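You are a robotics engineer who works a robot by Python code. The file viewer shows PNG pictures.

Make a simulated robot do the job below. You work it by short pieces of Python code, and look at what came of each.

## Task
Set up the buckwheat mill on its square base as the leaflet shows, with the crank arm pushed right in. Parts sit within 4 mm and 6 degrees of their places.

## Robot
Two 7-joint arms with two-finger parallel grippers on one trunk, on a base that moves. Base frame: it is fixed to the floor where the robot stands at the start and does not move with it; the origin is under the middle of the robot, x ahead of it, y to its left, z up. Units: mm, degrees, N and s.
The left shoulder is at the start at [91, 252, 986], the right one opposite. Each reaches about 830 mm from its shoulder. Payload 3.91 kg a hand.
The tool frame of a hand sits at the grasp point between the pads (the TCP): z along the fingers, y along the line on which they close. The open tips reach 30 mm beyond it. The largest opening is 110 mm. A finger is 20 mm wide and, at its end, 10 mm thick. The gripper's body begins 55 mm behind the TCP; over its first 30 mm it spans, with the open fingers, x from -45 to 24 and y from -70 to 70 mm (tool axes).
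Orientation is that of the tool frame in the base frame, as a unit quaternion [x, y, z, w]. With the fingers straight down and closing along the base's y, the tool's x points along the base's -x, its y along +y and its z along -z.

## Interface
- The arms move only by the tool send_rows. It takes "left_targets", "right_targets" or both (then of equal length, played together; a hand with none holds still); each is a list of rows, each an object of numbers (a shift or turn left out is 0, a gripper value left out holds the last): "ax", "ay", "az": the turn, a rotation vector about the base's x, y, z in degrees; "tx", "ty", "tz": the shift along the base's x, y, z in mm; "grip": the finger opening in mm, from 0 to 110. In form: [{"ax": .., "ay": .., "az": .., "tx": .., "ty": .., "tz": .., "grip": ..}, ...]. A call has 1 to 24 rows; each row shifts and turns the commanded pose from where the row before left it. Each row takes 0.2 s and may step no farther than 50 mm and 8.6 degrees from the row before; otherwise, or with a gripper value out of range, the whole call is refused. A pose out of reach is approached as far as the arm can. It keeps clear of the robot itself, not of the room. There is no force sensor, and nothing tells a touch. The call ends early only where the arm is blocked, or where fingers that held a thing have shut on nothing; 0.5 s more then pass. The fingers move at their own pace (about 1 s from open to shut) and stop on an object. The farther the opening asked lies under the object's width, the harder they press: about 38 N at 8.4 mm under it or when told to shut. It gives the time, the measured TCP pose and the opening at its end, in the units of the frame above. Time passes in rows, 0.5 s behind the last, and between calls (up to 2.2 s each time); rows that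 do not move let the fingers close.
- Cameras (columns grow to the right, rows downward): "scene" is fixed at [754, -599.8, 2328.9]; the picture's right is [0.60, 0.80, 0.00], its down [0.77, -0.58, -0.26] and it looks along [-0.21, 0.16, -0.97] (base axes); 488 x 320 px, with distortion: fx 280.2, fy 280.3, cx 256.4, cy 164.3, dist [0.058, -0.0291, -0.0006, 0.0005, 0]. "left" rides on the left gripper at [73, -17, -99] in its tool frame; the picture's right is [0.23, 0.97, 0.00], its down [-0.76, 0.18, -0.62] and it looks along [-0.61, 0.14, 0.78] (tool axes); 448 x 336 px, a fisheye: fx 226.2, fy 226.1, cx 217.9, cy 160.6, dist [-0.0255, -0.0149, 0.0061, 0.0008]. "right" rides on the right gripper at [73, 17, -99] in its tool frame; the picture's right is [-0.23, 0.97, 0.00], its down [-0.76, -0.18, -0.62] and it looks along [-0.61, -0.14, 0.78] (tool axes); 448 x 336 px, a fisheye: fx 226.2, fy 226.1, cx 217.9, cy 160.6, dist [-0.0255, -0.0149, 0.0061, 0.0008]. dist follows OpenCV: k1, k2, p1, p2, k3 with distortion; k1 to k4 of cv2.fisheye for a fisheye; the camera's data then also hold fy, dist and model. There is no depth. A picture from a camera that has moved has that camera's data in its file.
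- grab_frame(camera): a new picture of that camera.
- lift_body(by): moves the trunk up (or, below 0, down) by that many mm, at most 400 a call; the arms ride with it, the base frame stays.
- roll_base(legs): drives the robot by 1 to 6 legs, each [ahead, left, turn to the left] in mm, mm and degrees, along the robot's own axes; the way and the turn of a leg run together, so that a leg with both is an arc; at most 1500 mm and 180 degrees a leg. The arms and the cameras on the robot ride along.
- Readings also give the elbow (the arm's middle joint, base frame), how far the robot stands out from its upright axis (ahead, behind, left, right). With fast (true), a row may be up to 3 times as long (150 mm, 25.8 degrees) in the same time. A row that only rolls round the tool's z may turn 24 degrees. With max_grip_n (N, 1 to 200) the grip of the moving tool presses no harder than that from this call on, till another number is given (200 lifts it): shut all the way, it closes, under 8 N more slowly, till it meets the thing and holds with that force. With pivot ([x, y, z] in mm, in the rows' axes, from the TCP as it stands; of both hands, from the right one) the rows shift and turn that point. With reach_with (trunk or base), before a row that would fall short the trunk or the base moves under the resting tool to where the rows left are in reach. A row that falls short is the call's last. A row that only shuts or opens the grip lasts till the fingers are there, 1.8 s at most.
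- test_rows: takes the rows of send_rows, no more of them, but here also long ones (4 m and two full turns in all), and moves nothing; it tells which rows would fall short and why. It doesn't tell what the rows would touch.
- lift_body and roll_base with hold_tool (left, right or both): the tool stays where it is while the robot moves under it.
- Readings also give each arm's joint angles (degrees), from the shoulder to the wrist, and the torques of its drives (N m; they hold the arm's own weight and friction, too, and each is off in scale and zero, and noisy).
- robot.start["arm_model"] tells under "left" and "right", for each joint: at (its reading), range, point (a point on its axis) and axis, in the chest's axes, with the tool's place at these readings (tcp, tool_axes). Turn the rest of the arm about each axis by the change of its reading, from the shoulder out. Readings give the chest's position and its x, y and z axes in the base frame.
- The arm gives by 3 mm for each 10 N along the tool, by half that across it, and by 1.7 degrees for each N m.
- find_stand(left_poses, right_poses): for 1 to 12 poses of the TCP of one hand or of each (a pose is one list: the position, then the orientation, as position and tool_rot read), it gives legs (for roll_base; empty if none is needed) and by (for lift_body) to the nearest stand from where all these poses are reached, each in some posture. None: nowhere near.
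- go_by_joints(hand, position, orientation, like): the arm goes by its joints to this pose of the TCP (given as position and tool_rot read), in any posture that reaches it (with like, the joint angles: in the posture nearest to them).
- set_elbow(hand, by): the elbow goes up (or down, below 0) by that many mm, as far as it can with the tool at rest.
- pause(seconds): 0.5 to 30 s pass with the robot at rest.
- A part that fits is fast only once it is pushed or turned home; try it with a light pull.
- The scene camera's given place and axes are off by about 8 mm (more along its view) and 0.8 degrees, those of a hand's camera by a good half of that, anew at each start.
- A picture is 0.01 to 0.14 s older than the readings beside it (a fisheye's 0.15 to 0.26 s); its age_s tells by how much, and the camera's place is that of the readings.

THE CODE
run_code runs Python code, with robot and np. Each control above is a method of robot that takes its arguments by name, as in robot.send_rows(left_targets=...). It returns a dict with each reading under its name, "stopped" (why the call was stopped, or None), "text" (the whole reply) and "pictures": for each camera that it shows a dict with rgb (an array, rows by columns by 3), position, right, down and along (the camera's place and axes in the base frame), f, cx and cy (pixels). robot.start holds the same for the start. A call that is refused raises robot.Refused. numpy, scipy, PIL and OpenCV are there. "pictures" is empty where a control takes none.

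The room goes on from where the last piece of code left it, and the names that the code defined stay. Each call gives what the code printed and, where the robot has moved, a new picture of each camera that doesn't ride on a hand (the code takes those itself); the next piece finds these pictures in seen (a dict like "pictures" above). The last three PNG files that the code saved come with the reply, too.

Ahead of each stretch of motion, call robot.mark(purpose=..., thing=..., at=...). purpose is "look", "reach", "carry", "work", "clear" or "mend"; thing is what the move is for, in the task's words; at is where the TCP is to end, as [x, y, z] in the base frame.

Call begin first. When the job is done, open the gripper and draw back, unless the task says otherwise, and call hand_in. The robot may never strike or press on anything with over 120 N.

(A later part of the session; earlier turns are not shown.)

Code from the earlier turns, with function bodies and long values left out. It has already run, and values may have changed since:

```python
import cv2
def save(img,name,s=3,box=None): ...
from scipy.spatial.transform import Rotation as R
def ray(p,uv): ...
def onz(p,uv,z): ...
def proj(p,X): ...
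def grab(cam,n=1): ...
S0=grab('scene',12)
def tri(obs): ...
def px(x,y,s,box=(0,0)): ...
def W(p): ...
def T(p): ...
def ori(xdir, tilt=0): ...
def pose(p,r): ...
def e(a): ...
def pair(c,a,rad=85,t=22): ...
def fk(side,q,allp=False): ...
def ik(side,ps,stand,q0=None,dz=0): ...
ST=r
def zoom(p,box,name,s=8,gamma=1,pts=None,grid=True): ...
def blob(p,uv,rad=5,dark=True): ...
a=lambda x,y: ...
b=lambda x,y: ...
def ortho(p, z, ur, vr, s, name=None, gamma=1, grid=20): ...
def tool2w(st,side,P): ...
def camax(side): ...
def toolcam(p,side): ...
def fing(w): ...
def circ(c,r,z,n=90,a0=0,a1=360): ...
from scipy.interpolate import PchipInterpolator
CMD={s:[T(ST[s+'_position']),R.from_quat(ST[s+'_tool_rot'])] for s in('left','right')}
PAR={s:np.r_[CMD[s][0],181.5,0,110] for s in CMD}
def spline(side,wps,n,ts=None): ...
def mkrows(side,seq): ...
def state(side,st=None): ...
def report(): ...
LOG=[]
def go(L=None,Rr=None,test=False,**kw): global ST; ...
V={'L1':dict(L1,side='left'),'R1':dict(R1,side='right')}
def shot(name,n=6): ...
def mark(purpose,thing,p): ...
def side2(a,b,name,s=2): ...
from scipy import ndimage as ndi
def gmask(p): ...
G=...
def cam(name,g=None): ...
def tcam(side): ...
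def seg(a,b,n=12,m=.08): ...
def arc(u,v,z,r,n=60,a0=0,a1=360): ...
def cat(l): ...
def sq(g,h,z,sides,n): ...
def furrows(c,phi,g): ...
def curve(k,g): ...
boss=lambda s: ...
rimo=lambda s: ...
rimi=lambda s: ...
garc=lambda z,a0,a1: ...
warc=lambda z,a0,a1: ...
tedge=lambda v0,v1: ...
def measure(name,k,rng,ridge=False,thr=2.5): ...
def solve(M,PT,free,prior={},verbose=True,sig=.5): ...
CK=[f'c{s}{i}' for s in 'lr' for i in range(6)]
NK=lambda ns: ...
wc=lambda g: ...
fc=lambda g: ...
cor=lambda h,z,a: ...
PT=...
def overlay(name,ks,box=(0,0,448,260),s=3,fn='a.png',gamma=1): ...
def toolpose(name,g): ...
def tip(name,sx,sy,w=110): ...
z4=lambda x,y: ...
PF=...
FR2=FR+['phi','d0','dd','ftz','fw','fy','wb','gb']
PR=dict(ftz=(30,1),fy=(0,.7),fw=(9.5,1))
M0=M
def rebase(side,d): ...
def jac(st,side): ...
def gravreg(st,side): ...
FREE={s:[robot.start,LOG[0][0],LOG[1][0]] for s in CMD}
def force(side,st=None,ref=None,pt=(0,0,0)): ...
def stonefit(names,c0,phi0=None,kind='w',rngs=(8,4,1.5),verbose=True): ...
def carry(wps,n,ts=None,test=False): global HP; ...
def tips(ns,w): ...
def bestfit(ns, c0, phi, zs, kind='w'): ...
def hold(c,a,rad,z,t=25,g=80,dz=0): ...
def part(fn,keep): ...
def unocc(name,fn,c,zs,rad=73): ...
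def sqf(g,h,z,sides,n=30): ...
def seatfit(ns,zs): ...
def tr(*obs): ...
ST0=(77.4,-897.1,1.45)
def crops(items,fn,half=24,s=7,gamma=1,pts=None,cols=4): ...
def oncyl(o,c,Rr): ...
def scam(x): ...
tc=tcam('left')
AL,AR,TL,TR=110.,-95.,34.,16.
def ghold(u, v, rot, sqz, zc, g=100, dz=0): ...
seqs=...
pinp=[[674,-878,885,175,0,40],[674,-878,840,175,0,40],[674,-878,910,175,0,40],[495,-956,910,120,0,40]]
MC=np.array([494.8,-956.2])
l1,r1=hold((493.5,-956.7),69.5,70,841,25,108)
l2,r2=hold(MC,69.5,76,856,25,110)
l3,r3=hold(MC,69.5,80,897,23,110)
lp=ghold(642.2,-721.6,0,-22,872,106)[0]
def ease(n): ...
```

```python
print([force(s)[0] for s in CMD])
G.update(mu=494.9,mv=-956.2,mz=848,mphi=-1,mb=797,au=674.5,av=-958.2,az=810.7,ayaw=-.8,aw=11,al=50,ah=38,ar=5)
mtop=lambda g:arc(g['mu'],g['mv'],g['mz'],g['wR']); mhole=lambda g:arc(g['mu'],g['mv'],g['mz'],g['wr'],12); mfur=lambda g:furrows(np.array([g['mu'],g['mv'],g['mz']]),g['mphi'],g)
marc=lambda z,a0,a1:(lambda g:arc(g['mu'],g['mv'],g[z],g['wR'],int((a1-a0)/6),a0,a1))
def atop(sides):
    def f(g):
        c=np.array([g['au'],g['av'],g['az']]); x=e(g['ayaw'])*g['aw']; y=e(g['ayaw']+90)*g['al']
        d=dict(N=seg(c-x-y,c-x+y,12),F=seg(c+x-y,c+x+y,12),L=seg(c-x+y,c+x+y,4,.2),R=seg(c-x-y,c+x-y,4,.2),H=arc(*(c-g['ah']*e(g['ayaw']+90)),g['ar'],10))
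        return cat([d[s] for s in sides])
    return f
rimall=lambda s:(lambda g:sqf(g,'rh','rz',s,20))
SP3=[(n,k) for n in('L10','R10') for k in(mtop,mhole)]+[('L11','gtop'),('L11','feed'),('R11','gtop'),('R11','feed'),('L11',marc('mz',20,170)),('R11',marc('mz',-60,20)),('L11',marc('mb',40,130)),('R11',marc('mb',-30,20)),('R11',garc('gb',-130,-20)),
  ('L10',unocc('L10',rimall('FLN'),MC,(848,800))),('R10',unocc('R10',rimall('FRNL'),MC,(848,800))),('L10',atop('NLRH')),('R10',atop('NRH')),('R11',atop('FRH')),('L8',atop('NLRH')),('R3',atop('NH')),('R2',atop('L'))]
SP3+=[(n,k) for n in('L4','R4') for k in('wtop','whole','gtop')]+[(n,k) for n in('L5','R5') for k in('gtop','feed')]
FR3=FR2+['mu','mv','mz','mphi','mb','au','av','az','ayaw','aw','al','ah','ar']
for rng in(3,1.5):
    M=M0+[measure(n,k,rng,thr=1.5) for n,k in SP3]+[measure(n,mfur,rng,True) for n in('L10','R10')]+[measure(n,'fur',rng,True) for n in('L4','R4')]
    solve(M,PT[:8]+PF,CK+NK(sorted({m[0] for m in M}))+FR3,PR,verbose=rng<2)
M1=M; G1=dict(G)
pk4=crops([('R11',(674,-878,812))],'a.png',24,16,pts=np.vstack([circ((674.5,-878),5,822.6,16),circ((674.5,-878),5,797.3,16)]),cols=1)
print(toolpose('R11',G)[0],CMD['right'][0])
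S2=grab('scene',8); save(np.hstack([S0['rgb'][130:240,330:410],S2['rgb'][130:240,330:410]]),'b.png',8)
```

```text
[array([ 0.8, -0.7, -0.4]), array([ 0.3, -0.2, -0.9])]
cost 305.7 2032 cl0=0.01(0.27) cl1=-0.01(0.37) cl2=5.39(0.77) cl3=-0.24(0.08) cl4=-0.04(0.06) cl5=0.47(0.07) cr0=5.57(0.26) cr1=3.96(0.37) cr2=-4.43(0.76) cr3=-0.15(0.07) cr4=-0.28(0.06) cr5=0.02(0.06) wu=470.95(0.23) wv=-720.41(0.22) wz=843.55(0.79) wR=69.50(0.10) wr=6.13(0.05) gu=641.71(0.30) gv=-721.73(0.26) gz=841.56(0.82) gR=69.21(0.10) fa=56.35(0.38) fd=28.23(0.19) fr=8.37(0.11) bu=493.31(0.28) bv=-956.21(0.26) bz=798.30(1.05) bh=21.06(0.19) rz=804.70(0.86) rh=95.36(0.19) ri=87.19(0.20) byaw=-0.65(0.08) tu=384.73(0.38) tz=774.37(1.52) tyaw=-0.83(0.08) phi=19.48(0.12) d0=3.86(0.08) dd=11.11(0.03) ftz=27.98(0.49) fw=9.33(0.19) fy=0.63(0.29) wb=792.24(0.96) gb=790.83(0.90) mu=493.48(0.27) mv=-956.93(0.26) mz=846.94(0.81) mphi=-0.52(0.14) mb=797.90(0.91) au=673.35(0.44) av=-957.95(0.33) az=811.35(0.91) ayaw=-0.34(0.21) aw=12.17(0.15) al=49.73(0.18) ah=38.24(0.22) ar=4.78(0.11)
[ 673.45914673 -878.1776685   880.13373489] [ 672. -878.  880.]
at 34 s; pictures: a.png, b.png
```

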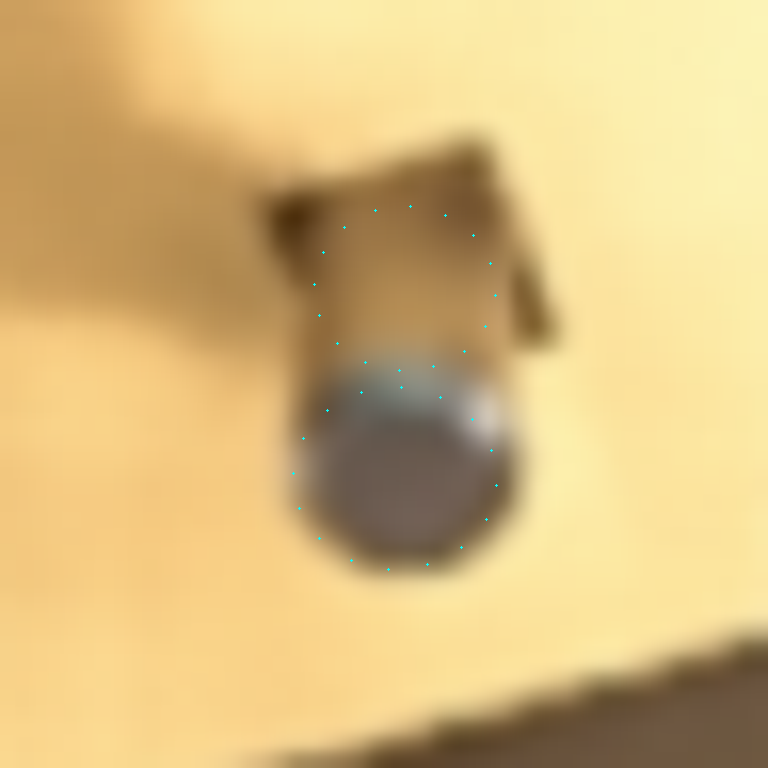

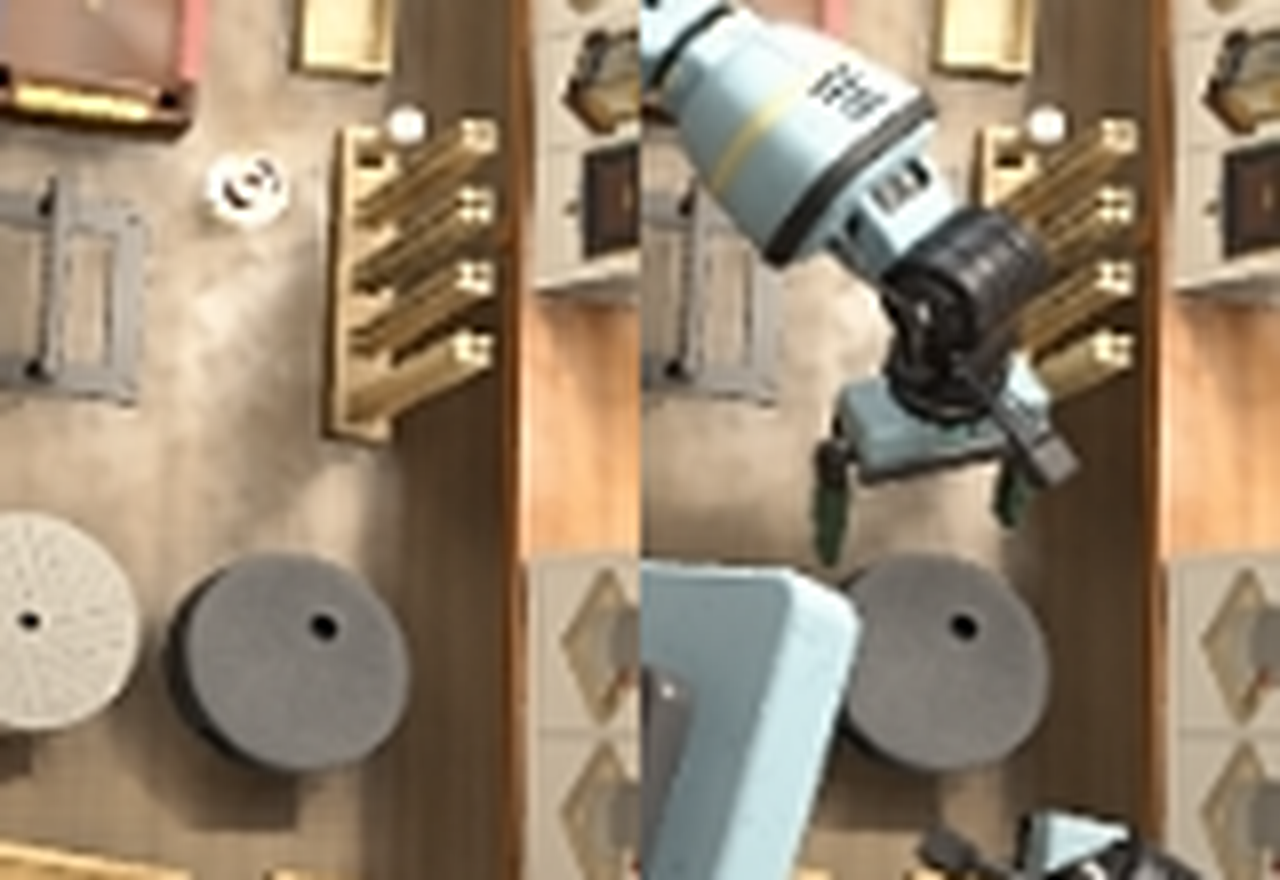

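```python
def mv(side,wps,n,ts=None,post=[],pre=[],**kw):
    seq=spline(side,wps,n,ts)
    for g in post: q=seq[-1].copy(); q[5]=g; seq=np.vstack([seq,q])
    return go(**{'L' if side=='left' else 'Rr':seq},**kw)
mv('right',[[672.4,-877.7,860,175,0,28],[672.4,-877.7,840.3,175,0,28]],6,post=[0])
shot('R12')
pk4=crops([('R12',(674,-878,812))],'a.png',40,9,pts=np.vstack([circ((674.,-877.5),5.3,822.6,16),circ((674.,-877.5),5.3,797.3,16)]),cols=1)
print(force('right'),toolpose('R12',G)[0])
if 6<ST['right_opening']<14:
    mark('carry','pivot pin',[493.5,-956.9,885])
    mv('right',[[672.4,-877.7,872,175,0,0]],5)
    shot('R13'); save(V['R13']['rgb'],'b.png',3)
```

```text
left [ 610.9 -633.3  892. ] err [0.5 0.9 0.7] rot [ 0.05  0.03 -0.03] open 107.1 q [130.0, 63.3, -83.8, 106.1, -69.3, 68.9, -30.3] tq [14.37, -0.82, 8.65, 0.52, 0.16, -0.42, 0.02] el [ 329. -353. 1000.]
right [ 673.2 -877.5  842.2] err [0.8 0.2 1.9] rot [ 0.26 -0.25 -0.02] open 10.6 q [135.1, 4.8, -96.2, 66.3, -80.0, 88.3, -112.7] tq [19.08, 0.58, 7.09, -1.38, -0.03, -0.03, -0.06] el [  505. -1132.  1036.]
t 36.4 stopped None chest [ 152.1 -894.9  998.9] {"right joints allow a turn about the tool's z of": [290.0, -60.0]}
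(array([ 0. , -0.2, -1. ]), array([-0.05, -0.32,  0.02, -0.21, -0.  ,  0.02, -0.03])) [ 674.31680812 -877.38270764  841.38847032]
left [ 610.9 -633.3  892. ] err [0.5 0.9 0.7] rot [ 0.05  0.03 -0.03] open 107.1 q [130.0, 63.3, -83.8, 106.1, -69.3, 68.9, -30.3] tq [14.28, -1.01, 8.64, 0.54, 0.18, -0.41, 0.02] el [ 329. -353. 1000.]
right [ 672.2 -877.2  872.7] err [-0.2  0.5  0.7] rot [ 0.26 -0.25 -0.02] open 10.6 q [137.5, 4.7, -94.5, 65.4, -78.5, 91.1, -113.1] tq [19.78, 0.35, 7.36, -1.87, -0.02, 0.07, -0.11] el [  503. -1136.  1050.]
t 37.8 stopped None chest [ 152.2 -894.8  998.9] {"right joints allow a turn about the tool's z of": [300.0, -60.0]}
at 38 s; pictures: scene, a.png, b.png
```

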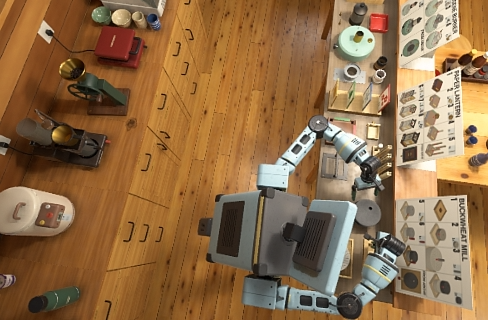

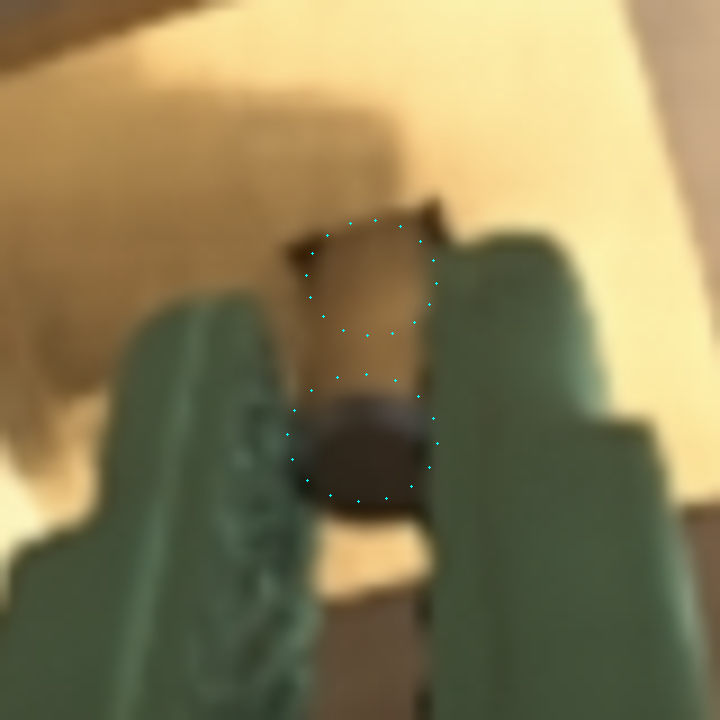

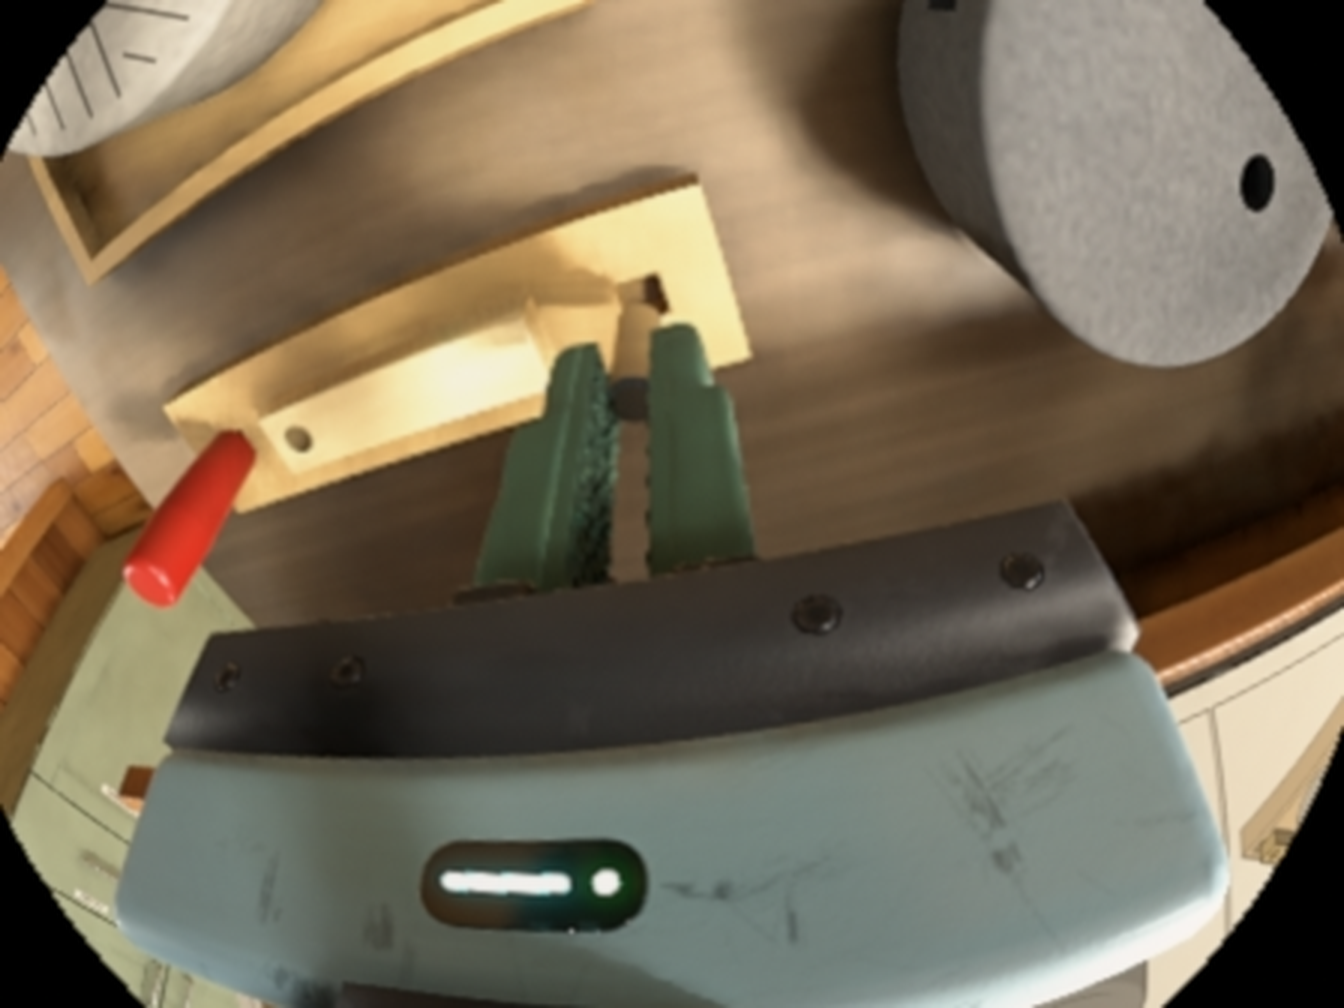

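```python
def onx(p,uv,x,ax=0):
    d=ray(p,uv)[0]; return p['position']+d*(x-p['position'][ax])/d[ax]
tc=tcam('right'); print(onx(tc,px(641,303,3),5.3),onx(tc,px(631,420,3),-5.3))
zoom(V['R13'],(185,85,245,150),'a.png',14,1,proj(tc,np.vstack([circ((0,0),5.4,z,16) for z in(17,52)])))
print(toolpose('R13',G)[0])
```

```text
[ 5.3         2.58290203 53.84414214] [-5.3        -1.46831644 16.7539671 ]
[ 672.83796976 -878.32633186  871.60118033]
at 38 s; pictures: a.png
```

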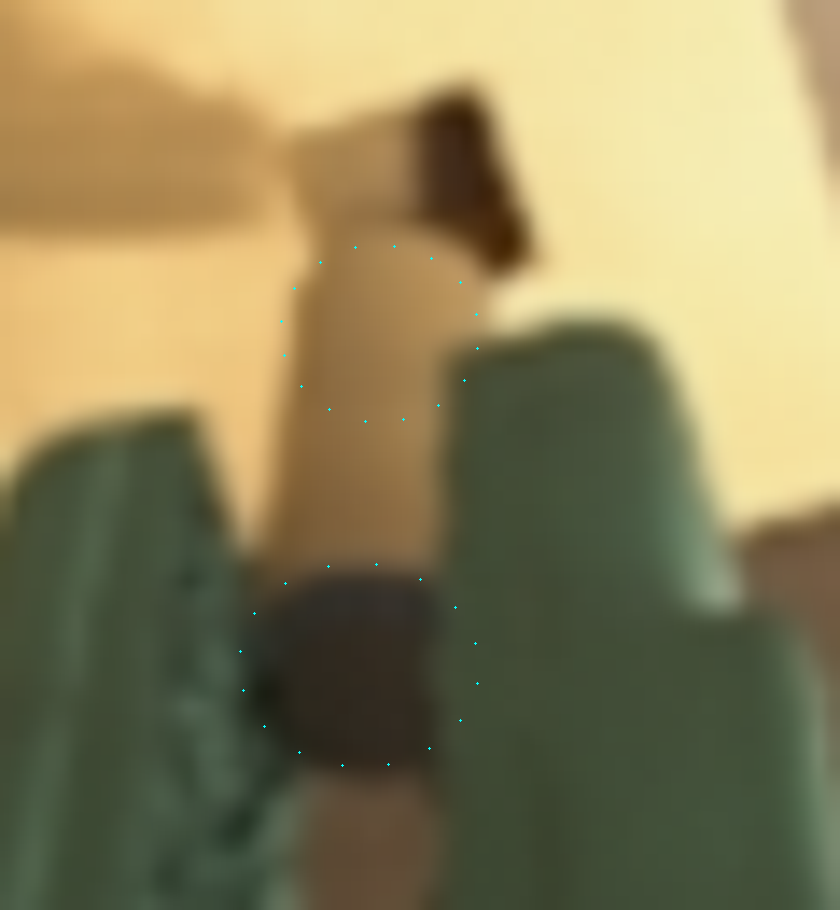

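```python
mv('right',[[625,-898,918,160,0,0],[530,-940,922,130,0,0],[492.5,-957,909,120,0,0]],13,[.33,.75,1])
shot('R14')
def mfit(ns):
    for rng in(3,1.5):
        M=[measure(n,mtop,rng) for n in ns]+[measure(n,mfur,rng,True) for n in ns]; solve(M,[],NK(ns),{k:(0,1.) for k in NK(ns) if int(k[-1])<3},verbose=False)
    for n in ns: print(n,np.round([G[k] for k in NK([n])],2),toolpose(n,G)[0].round(2))
mfit(['R14']); o,Rt=toolpose('R14',G); print('pin end',o+Rt@[-.5,.4,56])
overlay('R14',[mtop,mfur,mhole],fn='a.png')
pk=crops([('R14',(493.5,-956.9,855))],'b.png',32,12,pts=mhole(G)[0],cols=1)
```

```text
left [ 610.8 -633.3  892.3] err [0.5 0.8 1. ] rot [ 0.14  0.09 -0.04] open 107.1 q [130.3, 63.3, -83.7, 106.2, -69.2, 69.1, -30.2] tq [14.59, -1.12, 8.58, 0.61, 0.16, -0.41, 0.05] el [ 328. -355. 1001.]
right [ 492.8 -957.2  908.9] err [ 0.3 -0.2 -0.1] rot [-0.    0.   -0.08] open 10.6 q [150.9, 27.0, -95.5, 116.5, -68.1, 85.7, -30.9] tq [14.77, 0.28, 7.5, -3.02, 0.07, -0.01, -0.09] el [  458. -1264.  1114.]
t 40.7 stopped None chest [ 150.8 -895.   997.7] {"right joints allow a turn about the tool's z of": [210.0, -140.0]}
R14 [ 0.43  1.33 -0.34 -0.03  0.   -0.02] [ 493.97 -957.03  908.49]
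pin end [ 494.71128071 -957.14308301  852.48419709]
at 41 s; pictures: scene, a.png, b.png
```

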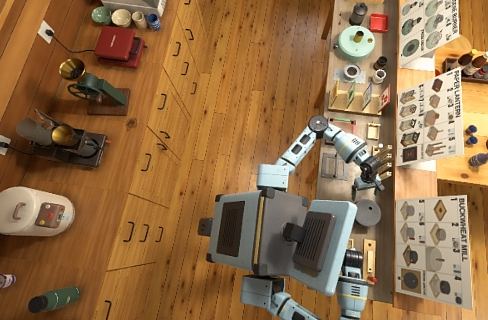

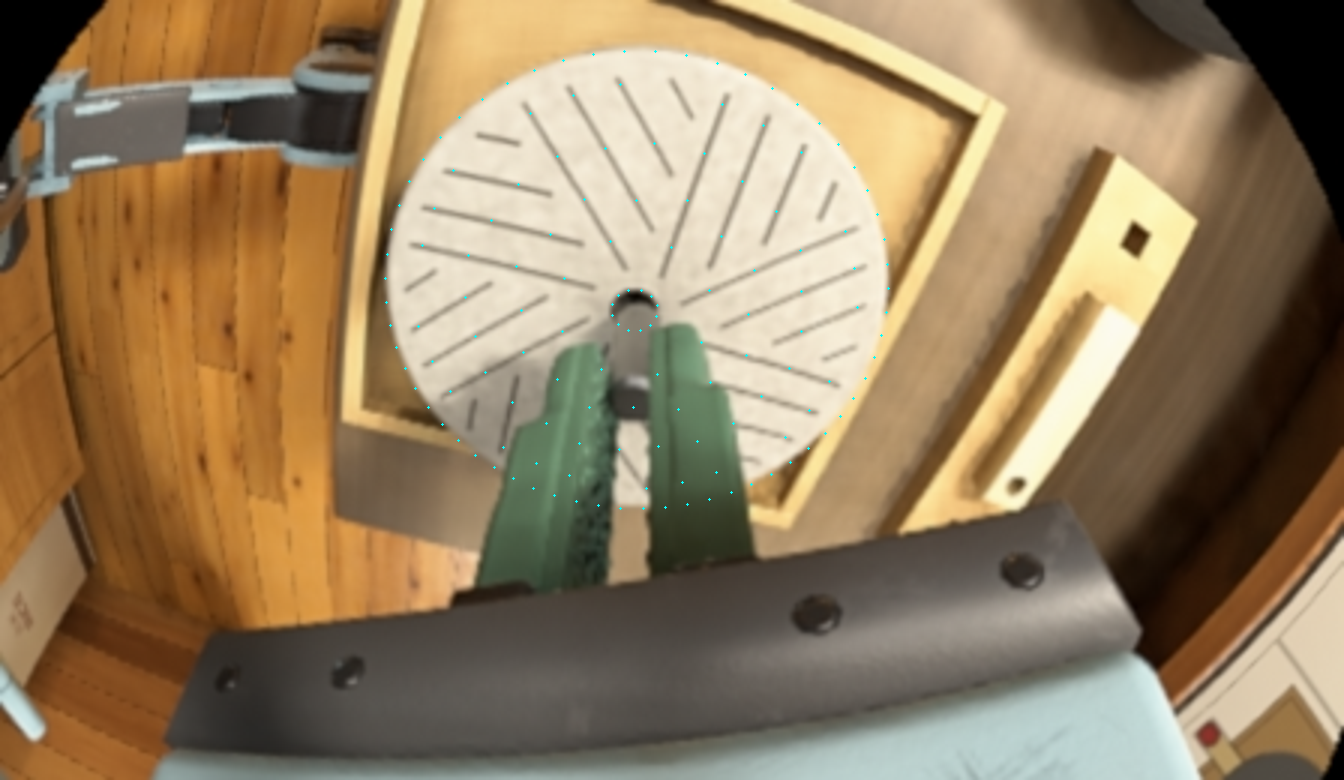

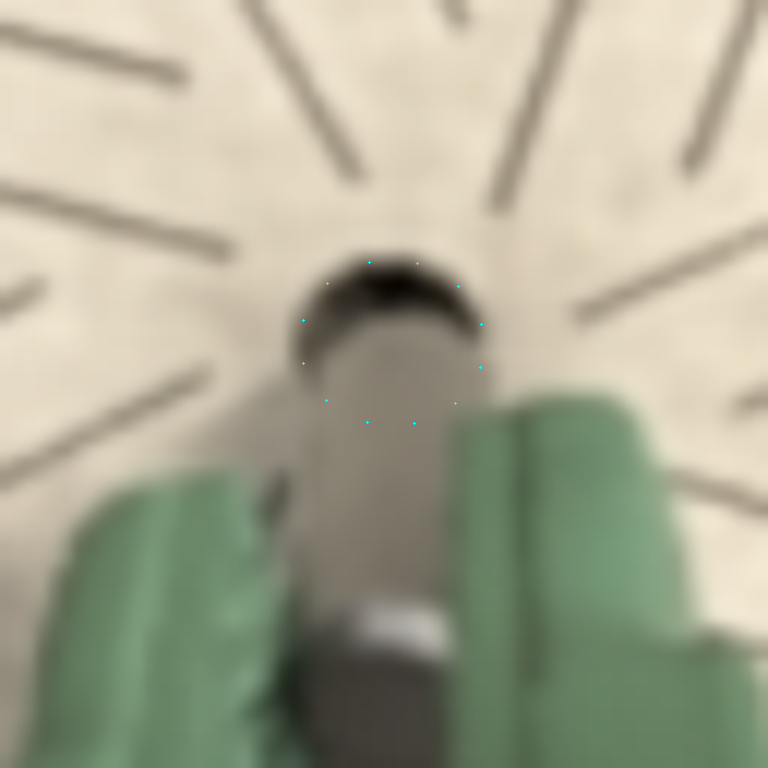

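```python
ref=LOG[-1][0]; FREE['right'].append(ref)
mv('right',[[491.4,-956.9,905,120,0,0],[491.4,-956.9,893,120,0,0]],5,[.35,1])
f=force('right',ref=ref,pt=(0,0,55))[0]; print(f)
if f[2]>-8:
    mv('right',[[491.4,-956.9,881.5,120,0,0]],4)
    f=force('right',ref=ref,pt=(0,0,55))[0]; print(f)
shot('R15'); mfit(['R15']); o,Rt=toolpose('R15',G); print('pin end',o+Rt@[-.5,.4,56])
pk=crops([('R15',(493.5,-956.9,855))],'b.png',32,12,pts=mhole(G)[0],cols=1)
```

```text
left [ 610.7 -633.   892.3] err [0.3 1.1 1. ] rot [ 0.14  0.09 -0.04] open 107.1 q [130.3, 63.3, -83.7, 106.2, -69.2, 69.1, -30.1] tq [14.27, -0.82, 8.55, 0.55, 0.17, -0.42, 0.01] el [ 328. -355. 1001.]
right [ 492.2 -956.3  893.9] err [0.8 0.6 0.9] rot [ 0.32 -0.04  0.15] open 10.6 q [149.4, 27.1, -96.4, 117.6, -70.1, 84.3, -30.2] tq [13.78, 1.12, 6.95, -2.27, -0.13, 0.4, -0.11] el [  466. -1264.  1104.]
t 41.9 stopped None chest [ 150.7 -894.8  997.7] {"right joints allow a turn about the tool's z of": [210.0, -140.0]}
[ 0.6 -1.7 -1.9]
left [ 611.1 -633.1  892. ] err [0.7 1.  0.7] rot [ 0.14  0.09 -0.04] open 107.1 q [130.2, 63.3, -83.7, 106.1, -69.2, 69.0, -30.2] tq [14.23, -1.07, 8.74, 0.51, 0.18, -0.4, 0.01] el [ 330. -354. 1001.]
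right [ 492.4 -955.4  883. ] err [1.  1.5 1.5] rot [ 0.28 -0.36  0.03] open 10.6 q [148.9, 27.0, -97.8, 118.4, -71.4, 82.7, -29.7] tq [13.36, 0.23, 6.26, -1.26, 0.45, 0.59, 0.0] el [  464. -1263.  1102.]
t 43.0 stopped None chest [ 150.9 -895.4  998.3] {"right joints allow a turn about the tool's z of": [210.0, -140.0]}
[-1.8 -2.4 -3.1]
R15 [-0.95 -0.98 -1.32 -0.02 -0.04  0.04] [ 491.91 -956.27  883.6 ]
pin end [ 492.70014472 -956.2793968   827.60171268]
at 43 s; pictures: scene, b.png
```

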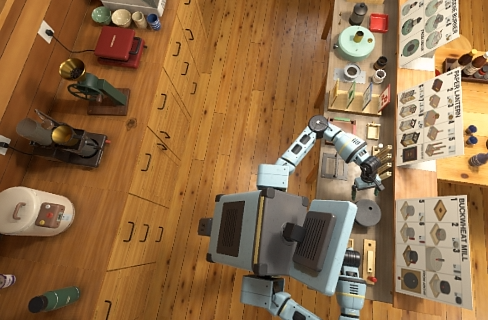

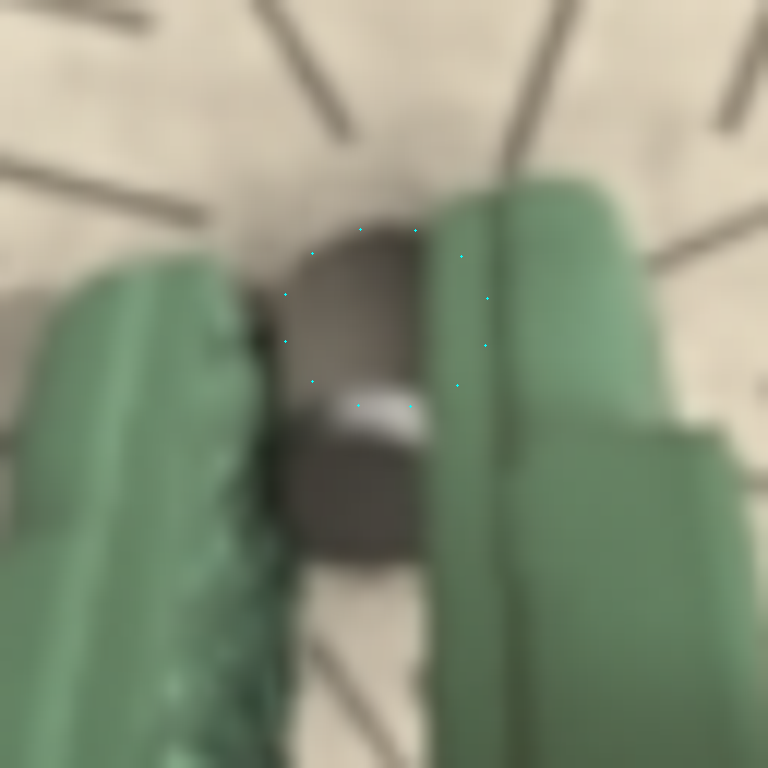

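```python
mark('work','pivot pin',[493.5,-956.9,879])
mv('right',[[492.0,-957.2,876,120,0,0]],3)
print(force('right',ref=ref,pt=(0,0,40)))
shot('R16'); mfit(['R16']); o,Rt=toolpose('R16',G); print('pin end',o+Rt@[-.5,.4,56])
pk=crops([('R15',(493.5,-956.9,855)),('R16',(493.5,-956.9,855))],'b.png',32,9,pts=mhole(G)[0],cols=2)
```

```text
left [ 609.2 -634.   891.9] err [-1.2  0.2  0.6] rot [ 0.05  0.03 -0.03] open 107.1 q [130.2, 63.3, -83.7, 106.1, -69.2, 69.0, -30.2] tq [13.81, -1.06, 8.59, 0.59, 0.15, -0.46, 0.02] el [ 330. -354. 1001.]
right [ 493.2 -956.5  881.9] err [1.2 0.7 5.9] rot [ 0.28 -0.36  0.03] open 10.6 q [148.7, 27.0, -97.9, 118.3, -71.7, 82.7, -29.8] tq [10.16, -0.37, 3.56, -0.84, -0.04, 0.3, -0.03] el [  466. -1265.  1101.]
t 43.6 stopped None chest [ 149.9 -895.1  997.9] {"right joints allow a turn about the tool's z of": [210.0, -140.0]}
(array([  0.3,  -1.2, -13.6]), array([-0.34, -0.02,  0.33,  0.46, -0.07,  0.02,  0.06]))
R16 [-0.5  -1.46 -0.45 -0.03 -0.02  0.02] [ 491.96 -956.26  880.77]
pin end [ 492.91591303 -956.15733143  824.78112002]
at 44 s; pictures: scene, b.png
```

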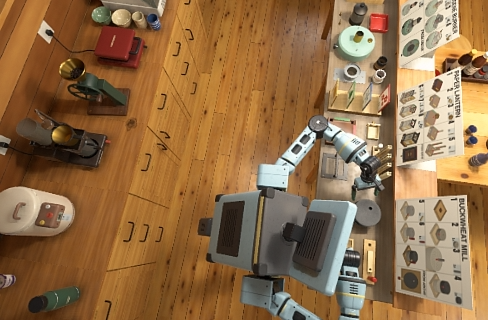

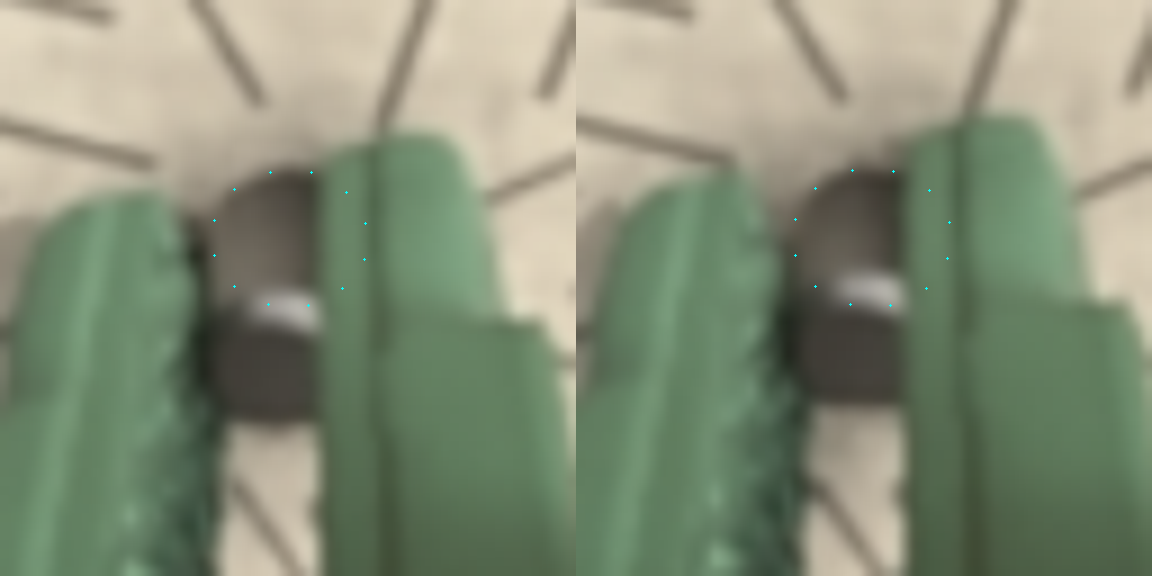

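```python
mv('right',[[492.0,-957.2,872.5,120,0,0]],1)
f=force('right',ref=ref,pt=(0,0,40))[0]; print(f)
shot('R17'); mfit(['R17']); o,Rt=toolpose('R17',G)
GC=(641.8,-721.7)
if o[2]>879.3:
    mark('clear','pivot pin',[500,-950,910])
    q=[[492,-957.2,879,120,0,0],[492,-957.2,879,120,0,30]]
    PAR0=PAR['right'].copy(); PAR['right']=np.array(q[-1],float)
    seq=np.vstack([q,spline('right',[[492,-957.2,910,120,0,45]],3)]); PAR['right']=PAR0
    go(Rr=seq); shot('R18')
    rp=ghold(*GC,0,-22,868,106)[1]
    mark('reach','upper millstone',ghold(*GC,0,0,811)[1])
    mv('right',[[565,-885,915,103,8,85],rp],10,[.5,1])
    for s in CMD: FREE[s].append(LOG[-1][0])
    shot('R19');shot('L19'); side2('L19','R19','a.png'); save(V['R18']['rgb'],'b.png',2.5)
```

```text
left [ 608.9 -634.1  892. ] err [-1.4  0.   0.7] rot [ 0.05  0.03 -0.03] open 107.1 q [130.1, 63.3, -83.7, 106.1, -69.2, 69.0, -30.2] tq [13.82, -0.83, 8.66, 0.54, 0.15, -0.42, 0.03] el [ 330. -354. 1001.]
right [ 493.1 -956.4  881.7] err [1.1 0.8 9.2] rot [ 0.26 -0.52  0.03] open 10.6 q [148.6, 27.0, -97.9, 118.4, -72.0, 82.7, -29.6] tq [8.17, -0.98, 0.78, 0.51, 0.32, 0.02, -0.06] el [  465. -1261.  1096.]
t 44.1 stopped None chest [ 149.5 -895.2  998. ] {"right joints allow a turn about the tool's z of": [210.0, -140.0]}
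[ -1.1  -0.2 -22.1]
R17 [-0.6  -0.58  0.06 -0.03 -0.02  0.01] [ 492.02 -956.07  880.67]
left [ 609.7 -634.   891.7] err [-0.7  0.1  0.4] rot [ 0.14  0.09 -0.04] open 107.1 q [130.2, 63.3, -83.7, 106.1, -69.2, 69.1, -30.2] tq [14.07, -0.88, 8.71, 0.57, 0.18, -0.44, 0.01] el [ 330. -354. 1001.]
right [ 494.  -956.9  910.2] err [2.  0.3 0.2] rot [ 0.23 -0.11  0.15] open 45.1 q [150.6, 27.2, -95.1, 116.5, -68.2, 85.9, -31.0] tq [14.43, 0.31, 7.38, -2.66, -0.04, 0.05, -0.04] el [  458. -1267.  1115.]
t 45.8 stopped None chest [ 151.7 -895.5  997.5] {"right joints allow a turn about the tool's z of": [210.0, -140.0]}
left [ 610.6 -633.   891. ] err [ 0.3  1.2 -0.3] rot [ 0.05  0.03 -0.03] open 107.1 q [130.3, 63.3, -83.7, 106.2, -69.2, 69.1, -30.1] tq [13.98, -0.66, 8.63, 0.47, 0.2, -0.46, 0.0] el [ 329. -354.  998.]
right [ 634.6 -807.3  895.6] err [ 0.3 -0.1  1.5] rot [-0.05  0.06  0.04] open 105.3 q [142.9, 4.7, -97.6, 73.8, -68.1, 73.4, -16.5] tq [18.19, 1.47, 7.65, -2.83, -0.09, -0.36, -0.12] el [  497. -1136.  1076.]
t 48.2 stopped None chest [ 150.3 -896.4  997. ] {"right joints allow a turn about the tool's z of": [210.0, -150.0]}
at 48 s; pictures: scene, a.png, b.png
```

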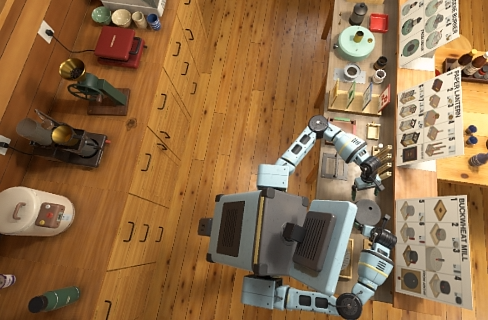

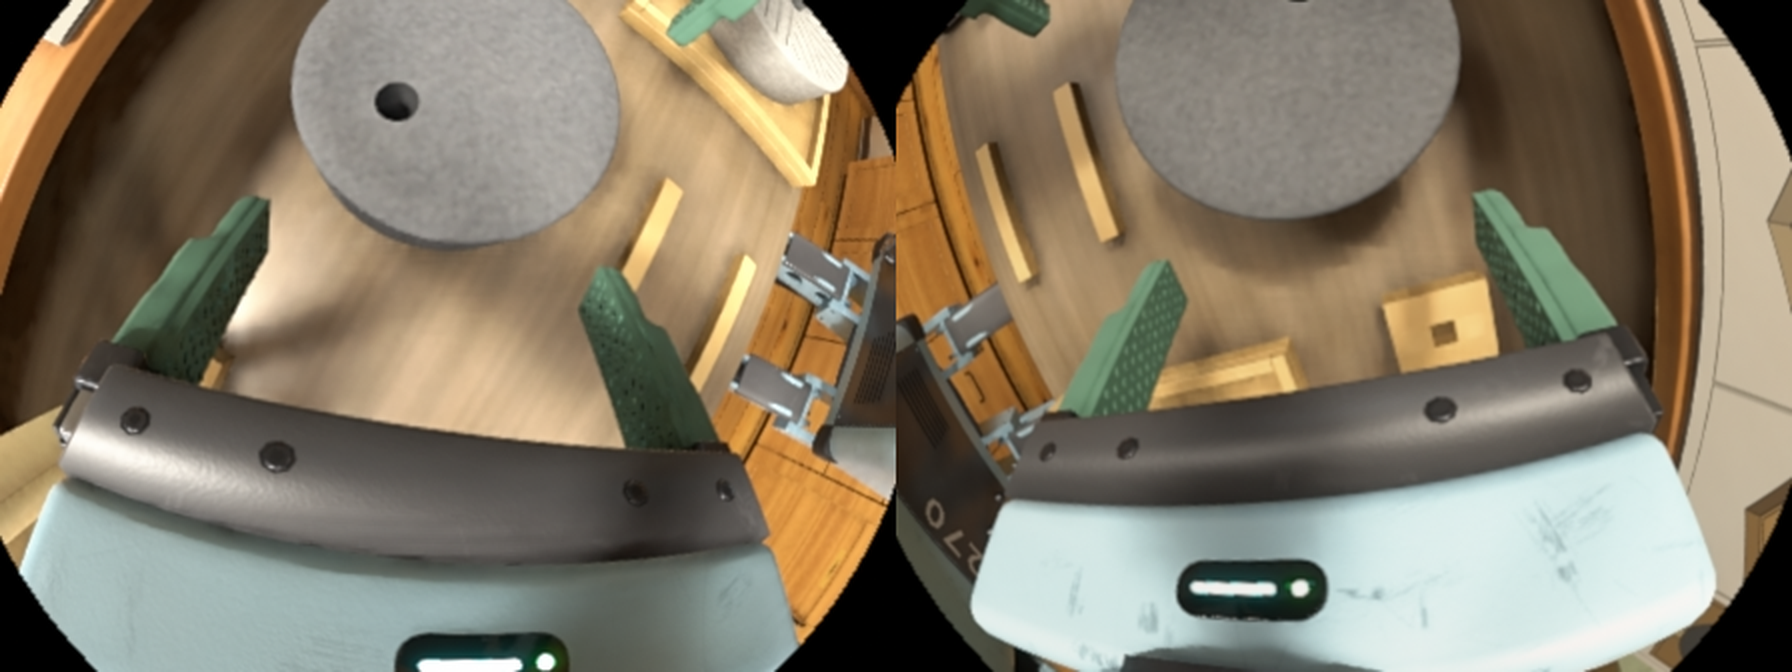

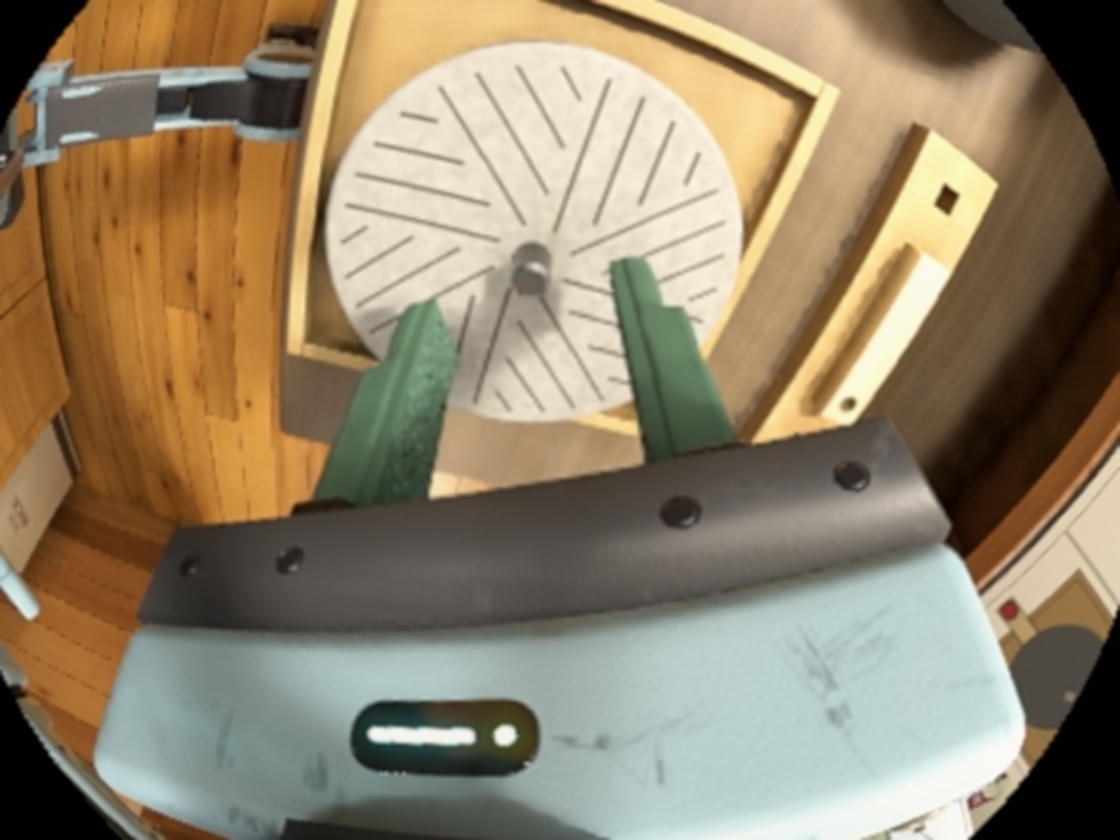

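```python
rebase('right',(.9,.1,.7)); rebase('left',(0,.6,.3))
GP=np.array([*GC,0,-22,870,106,0.])  # u,v,rot,squeeze,zc,grip,dz
def gcarry(wps,n,ts=None,test=False,first=False):
    global GP
    P=np.vstack([GP]+[np.r_[w,GP[len(w):]] for w in wps])
    if ts is None:
        d=np.linalg.norm(np.diff(P,axis=0)*[1,1,1.5,3,1,.3,1],axis=1); ts=np.cumsum(d)/d.sum()
    if first:
        hs=[ghold(*q) for q in P[1:]]; Ls=spline('left',[h[0] for h in hs],n,ts); Rs=spline('right',[h[1] for h in hs],n,ts)
    else:
        hs=[ghold(*q) for q in PchipInterpolator(np.r_[0,ts],P)(ease(n))]; Ls=[h[0] for h in hs]; Rs=[h[1] for h in hs]
    out=go(Ls,Rs,test=test)
    if test: return out
    GP=P[-1]; print('F',[force(s,pt=(10,0,30))[0] for s in CMD])
gcarry([(*GC,0,-9,816,104),(*GC,0,-1,812,104),(*GC,0,14.5,811,100)],13,[.36,.55,1],first=True)
shot('L20');shot('R20');side2('L20','R20','a.png')
ks=stonefit(['L20','R20'],(*GC,842),55.5,'g');tips(['L20','R20'],ST['left_opening'])
```

```text
left [ 618.2 -655.8  832.3] err [-1.2 13.5  2. ] rot [1.79 0.48 0.5 ] open 103.6 q [124.9, 59.9, -87.5, 106.6, -76.0, 62.3, -27.8] tq [16.82, -15.93, 12.29, 7.15, 3.65, -5.7, 0.28] el [ 345. -364.  982.]
right [ 637.6 -782.6  839. ] err [  3.3 -11.6   1.9] rot [-2.33  0.18  0.33] open 104.7 q [137.5, -0.7, -100.5, 68.8, -71.7, 71.2, -16.7] tq [15.61, -13.96, 13.98, 1.49, 2.17, -5.88, 0.26] el [  499. -1103.  1047.]
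t 51.0 stopped None chest [ 148.5 -894.1 1000.9] {"left joints allow a turn about the tool's z of": [140.0, -200.0], "right joints allow a turn about the tool's z of": [200.0, -150.0]}
F [array([  8.9, -34.8,   0.1]), array([-0.3, 31.6, -6.6])]
cost 23.3 92 su=644.39(0.43) sv=-720.36(0.42) sz=842.88(0.40) sa=-4.18(0.57) sb=2.04(0.43) sphi=57.43(0.53)
L20 [ 618.8 -657.3  830.6] [ 675.9 -662.1  810.5] 66.2 below top 32.4 [ 578.8 -698.2  810.5] 69.2 below top 32.4 
R20 [ 638.  -783.7  839.4] [ 587.8 -762.6  812.6] 70.6 below top 30.2 [ 691.1 -771.3  812.6] 69.0 below top 30.3
at 51 s; pictures: scene, a.png
```

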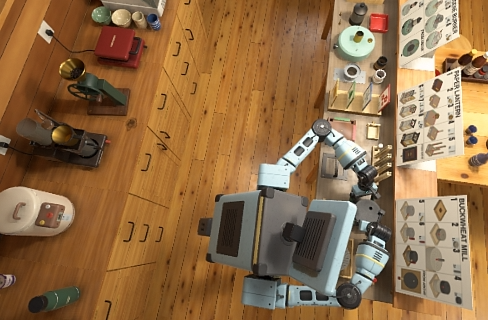

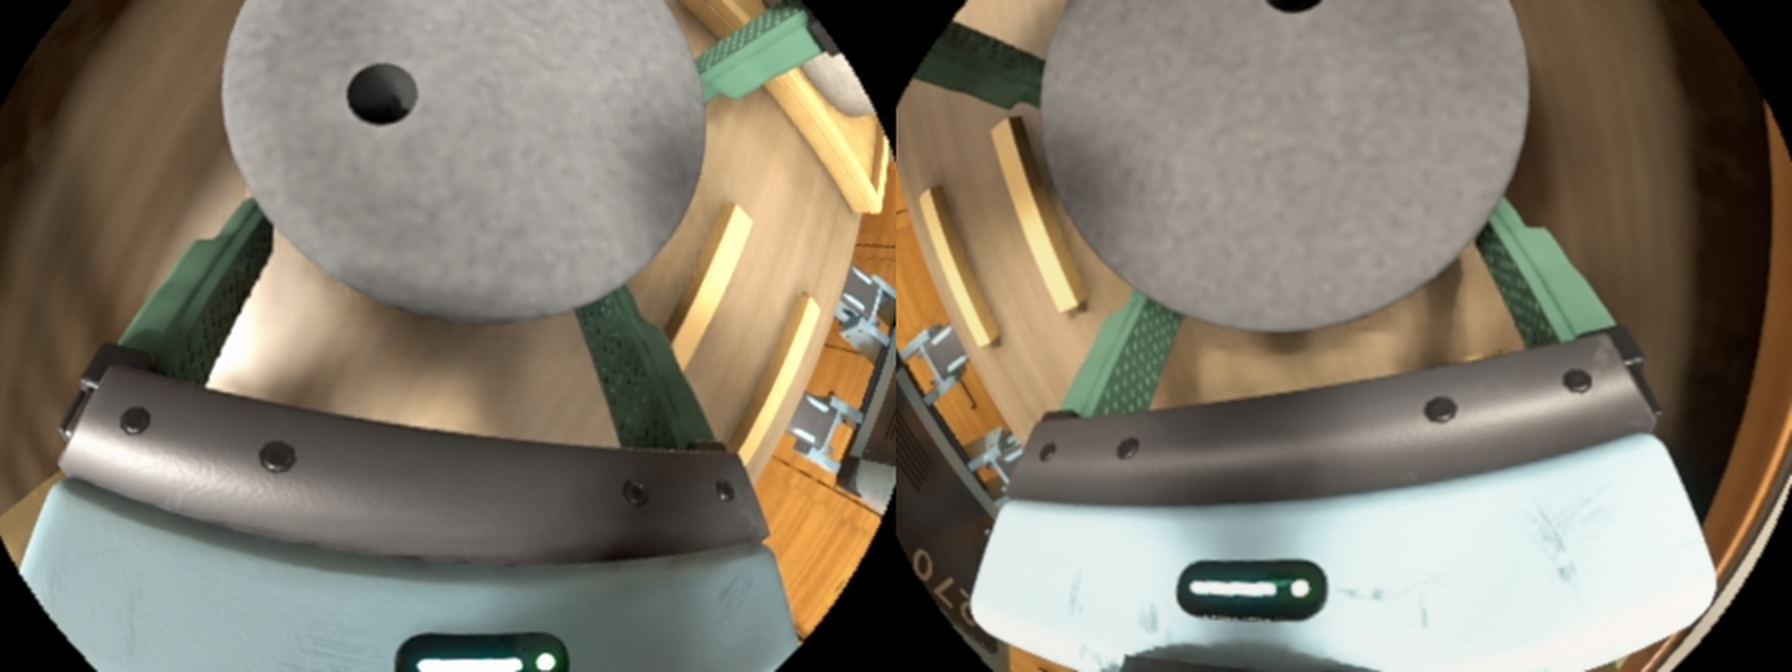

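```python
G.update(sa=0.,sb=0.,su=642.5,sv=-721.,sz=841.6); gR0=G['gR']
for rng in(5,2,1.5):
    M=[measure(n,k,rng,thr=1.5) for n in('L20','R20') for k in ks]
    solve(M,[],['su','sv','sz','sphi','gR']+NK(['L20','R20']),dict(sz=(841.6,.4)),verbose=rng<2)
tips(['L20','R20'],104); overlay('L20',ks,fn='c.png')
REF=dict(G)
def spose(g): return R.from_euler('zxy',[g['sphi'],g['sa'],g['sb']],degrees=True),np.array([g['su'],g['sv'],g['sz']])
def hp(p):
    g=np.log(p['rgb'].mean(2)+5); h=ndi.gaussian_filter(g,.8)-ndi.gaussian_filter(g,4); return np.clip(128+h*2500,0,255).astype(np.uint8)
GRID=np.array([(x,y,0) for x in np.arange(-56,57,10) for y in np.arange(-56,57,10) if np.hypot(x,y)<58],float)
def tipset(ns,g):
    return np.array([toolpose(n,g)[0]+toolpose(n,g)[1]@[10,sy*52,30] for n in ns for sy in(-1,1)])
def gtrack(ns,extra=None):
    A=tipset(['L20','R20'],REF);B=tipset(ns,G); Rk=R.align_vectors(B-B.mean(0),A-A.mean(0))[0]; R0_,t0=spose(REF)
    t=Rk.apply(t0-A.mean(0))+B.mean(0); eu=(Rk*R0_).as_euler('zxy',degrees=True); print('by tips',t.round(1),eu.round(2))
    G.update(su=t[0],sv=t[1],sz=t[2],sphi=eu[0],sa=eu[1],sb=eu[2]); P=[]
    for n in ns:
        n0=n[0]+'20'; uv=proj(cam(n0,REF),W(R0_.apply(GRID)+t0)).astype(np.float32)
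        u2,st,er=cv2.calcOpticalFlowPyrLK(hp(V[n0]),hp(V[n]),uv.reshape(-1,1,2),None,winSize=(21,21),maxLevel=2); u2=u2.reshape(-1,2); d=u2-uv
        ok=(st.ravel()>0)&(uv[:,1]>12)&(u2[:,1]>12); Hm,inl=cv2.findHomography(uv[ok],u2[ok],cv2.RANSAC,.7); ok[np.where(ok)[0][inl.ravel()==0]]=False
        print(n,'flow',np.median(d[ok],0).round(2),ok.sum())
        for X,q in list(zip(GRID[ok],u2[ok]))[::2]: P.append((n,(lambda g,X=X:spose(g)[0].apply(X)+spose(g)[1]),q))
    for rng in(4,1.5):
        M=[measure(n,k,rng,thr=1.5) for n in ns for k in ks]+(extra(rng) if extra else [])
        solve(M,P,['su','sv','sz','sa','sb','sphi']+NK(ns),verbose=rng<2)
    tips(ns,ST['left_opening'])
mark('carry','upper millstone',ghold(493.5,-956.9,-55.6,0,868)[1])
gcarry([(*GC,0,17,812),(*GC,0,17,828)],6,[.3,1])
shot('L21');shot('R21');side2('L21','R21','a.png'); gtrack(['L21','R21'])
```

```text
cost 21.5 86 su=642.77(0.38) sv=-722.14(0.39) sz=841.46(0.37) sphi=56.45(0.54) gR=70.39(0.29)
L20 [ 618.9 -657.1  830.9] [ 676.1 -661.9  810.8] 68.9 below top 30.6 [ 578.6 -698.1  810.8] 68.5 below top 30.6 
R20 [ 638.  -783.9  839.3] [ 587.6 -762.8  812.5] 68.5 below top 28.9 [ 691.2 -771.4  812.5] 69.1 below top 28.9 
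left [ 620.4 -657.3  841.7] err [ 0.7 14.5 -5.6] rot [2.56 0.66 0.84] open 104.0 q [126.2, 59.4, -86.9, 106.7, -76.3, 64.2, -26.2] tq [20.71, -17.37, 16.06, 8.67, 5.23, -6.7, 0.15] el [ 346. -369.  988.]
right [ 640.3 -782.3  849. ] err [  6.3 -13.8  -5.1] rot [-3.2   0.29 -0.13] open 104.8 q [138.5, -1.4, -100.1, 67.6, -71.3, 73.0, -16.7] tq [21.94, -14.42, 19.63, 1.06, 3.28, -6.67, 0.08] el [  496. -1101.  1054.]
t 52.5 stopped None chest [ 151.7 -895.1 1000.8] {"left joints allow a turn about the tool's z of": [140.0, -200.0], "right joints allow a turn about the tool's z of": [200.0, -150.0]}
F [array([  4.3, -38. ,  10.4]), array([-3.9, 32.7,  8.3])]
by tips [ 646.5 -721.9  851.3] [56.75  1.31  0.07]
L21 flow [-0.76  0.92] 68
R21 flow [0.3  1.65] 72
cost 27.1 229 su=646.75(0.37) sv=-721.46(0.37) sz=851.16(0.37) sa=0.96(0.16) sb=0.08(0.14) sphi=56.09(0.08)
L21 [ 622.5 -656.9  842. ] [ 679.7 -661.   821.8] 68.9 below top 29.4 [ 582.5 -697.9  821.4] 68.4 below top 29.8 
R21 [ 641.6 -782.2  848.5] [ 591.3 -761.2  821.5] 68.3 below top 29.7 [ 694.8 -770.6  821.4] 68.8 below top 29.7
at 53 s; pictures: scene, c.png, a.png
```

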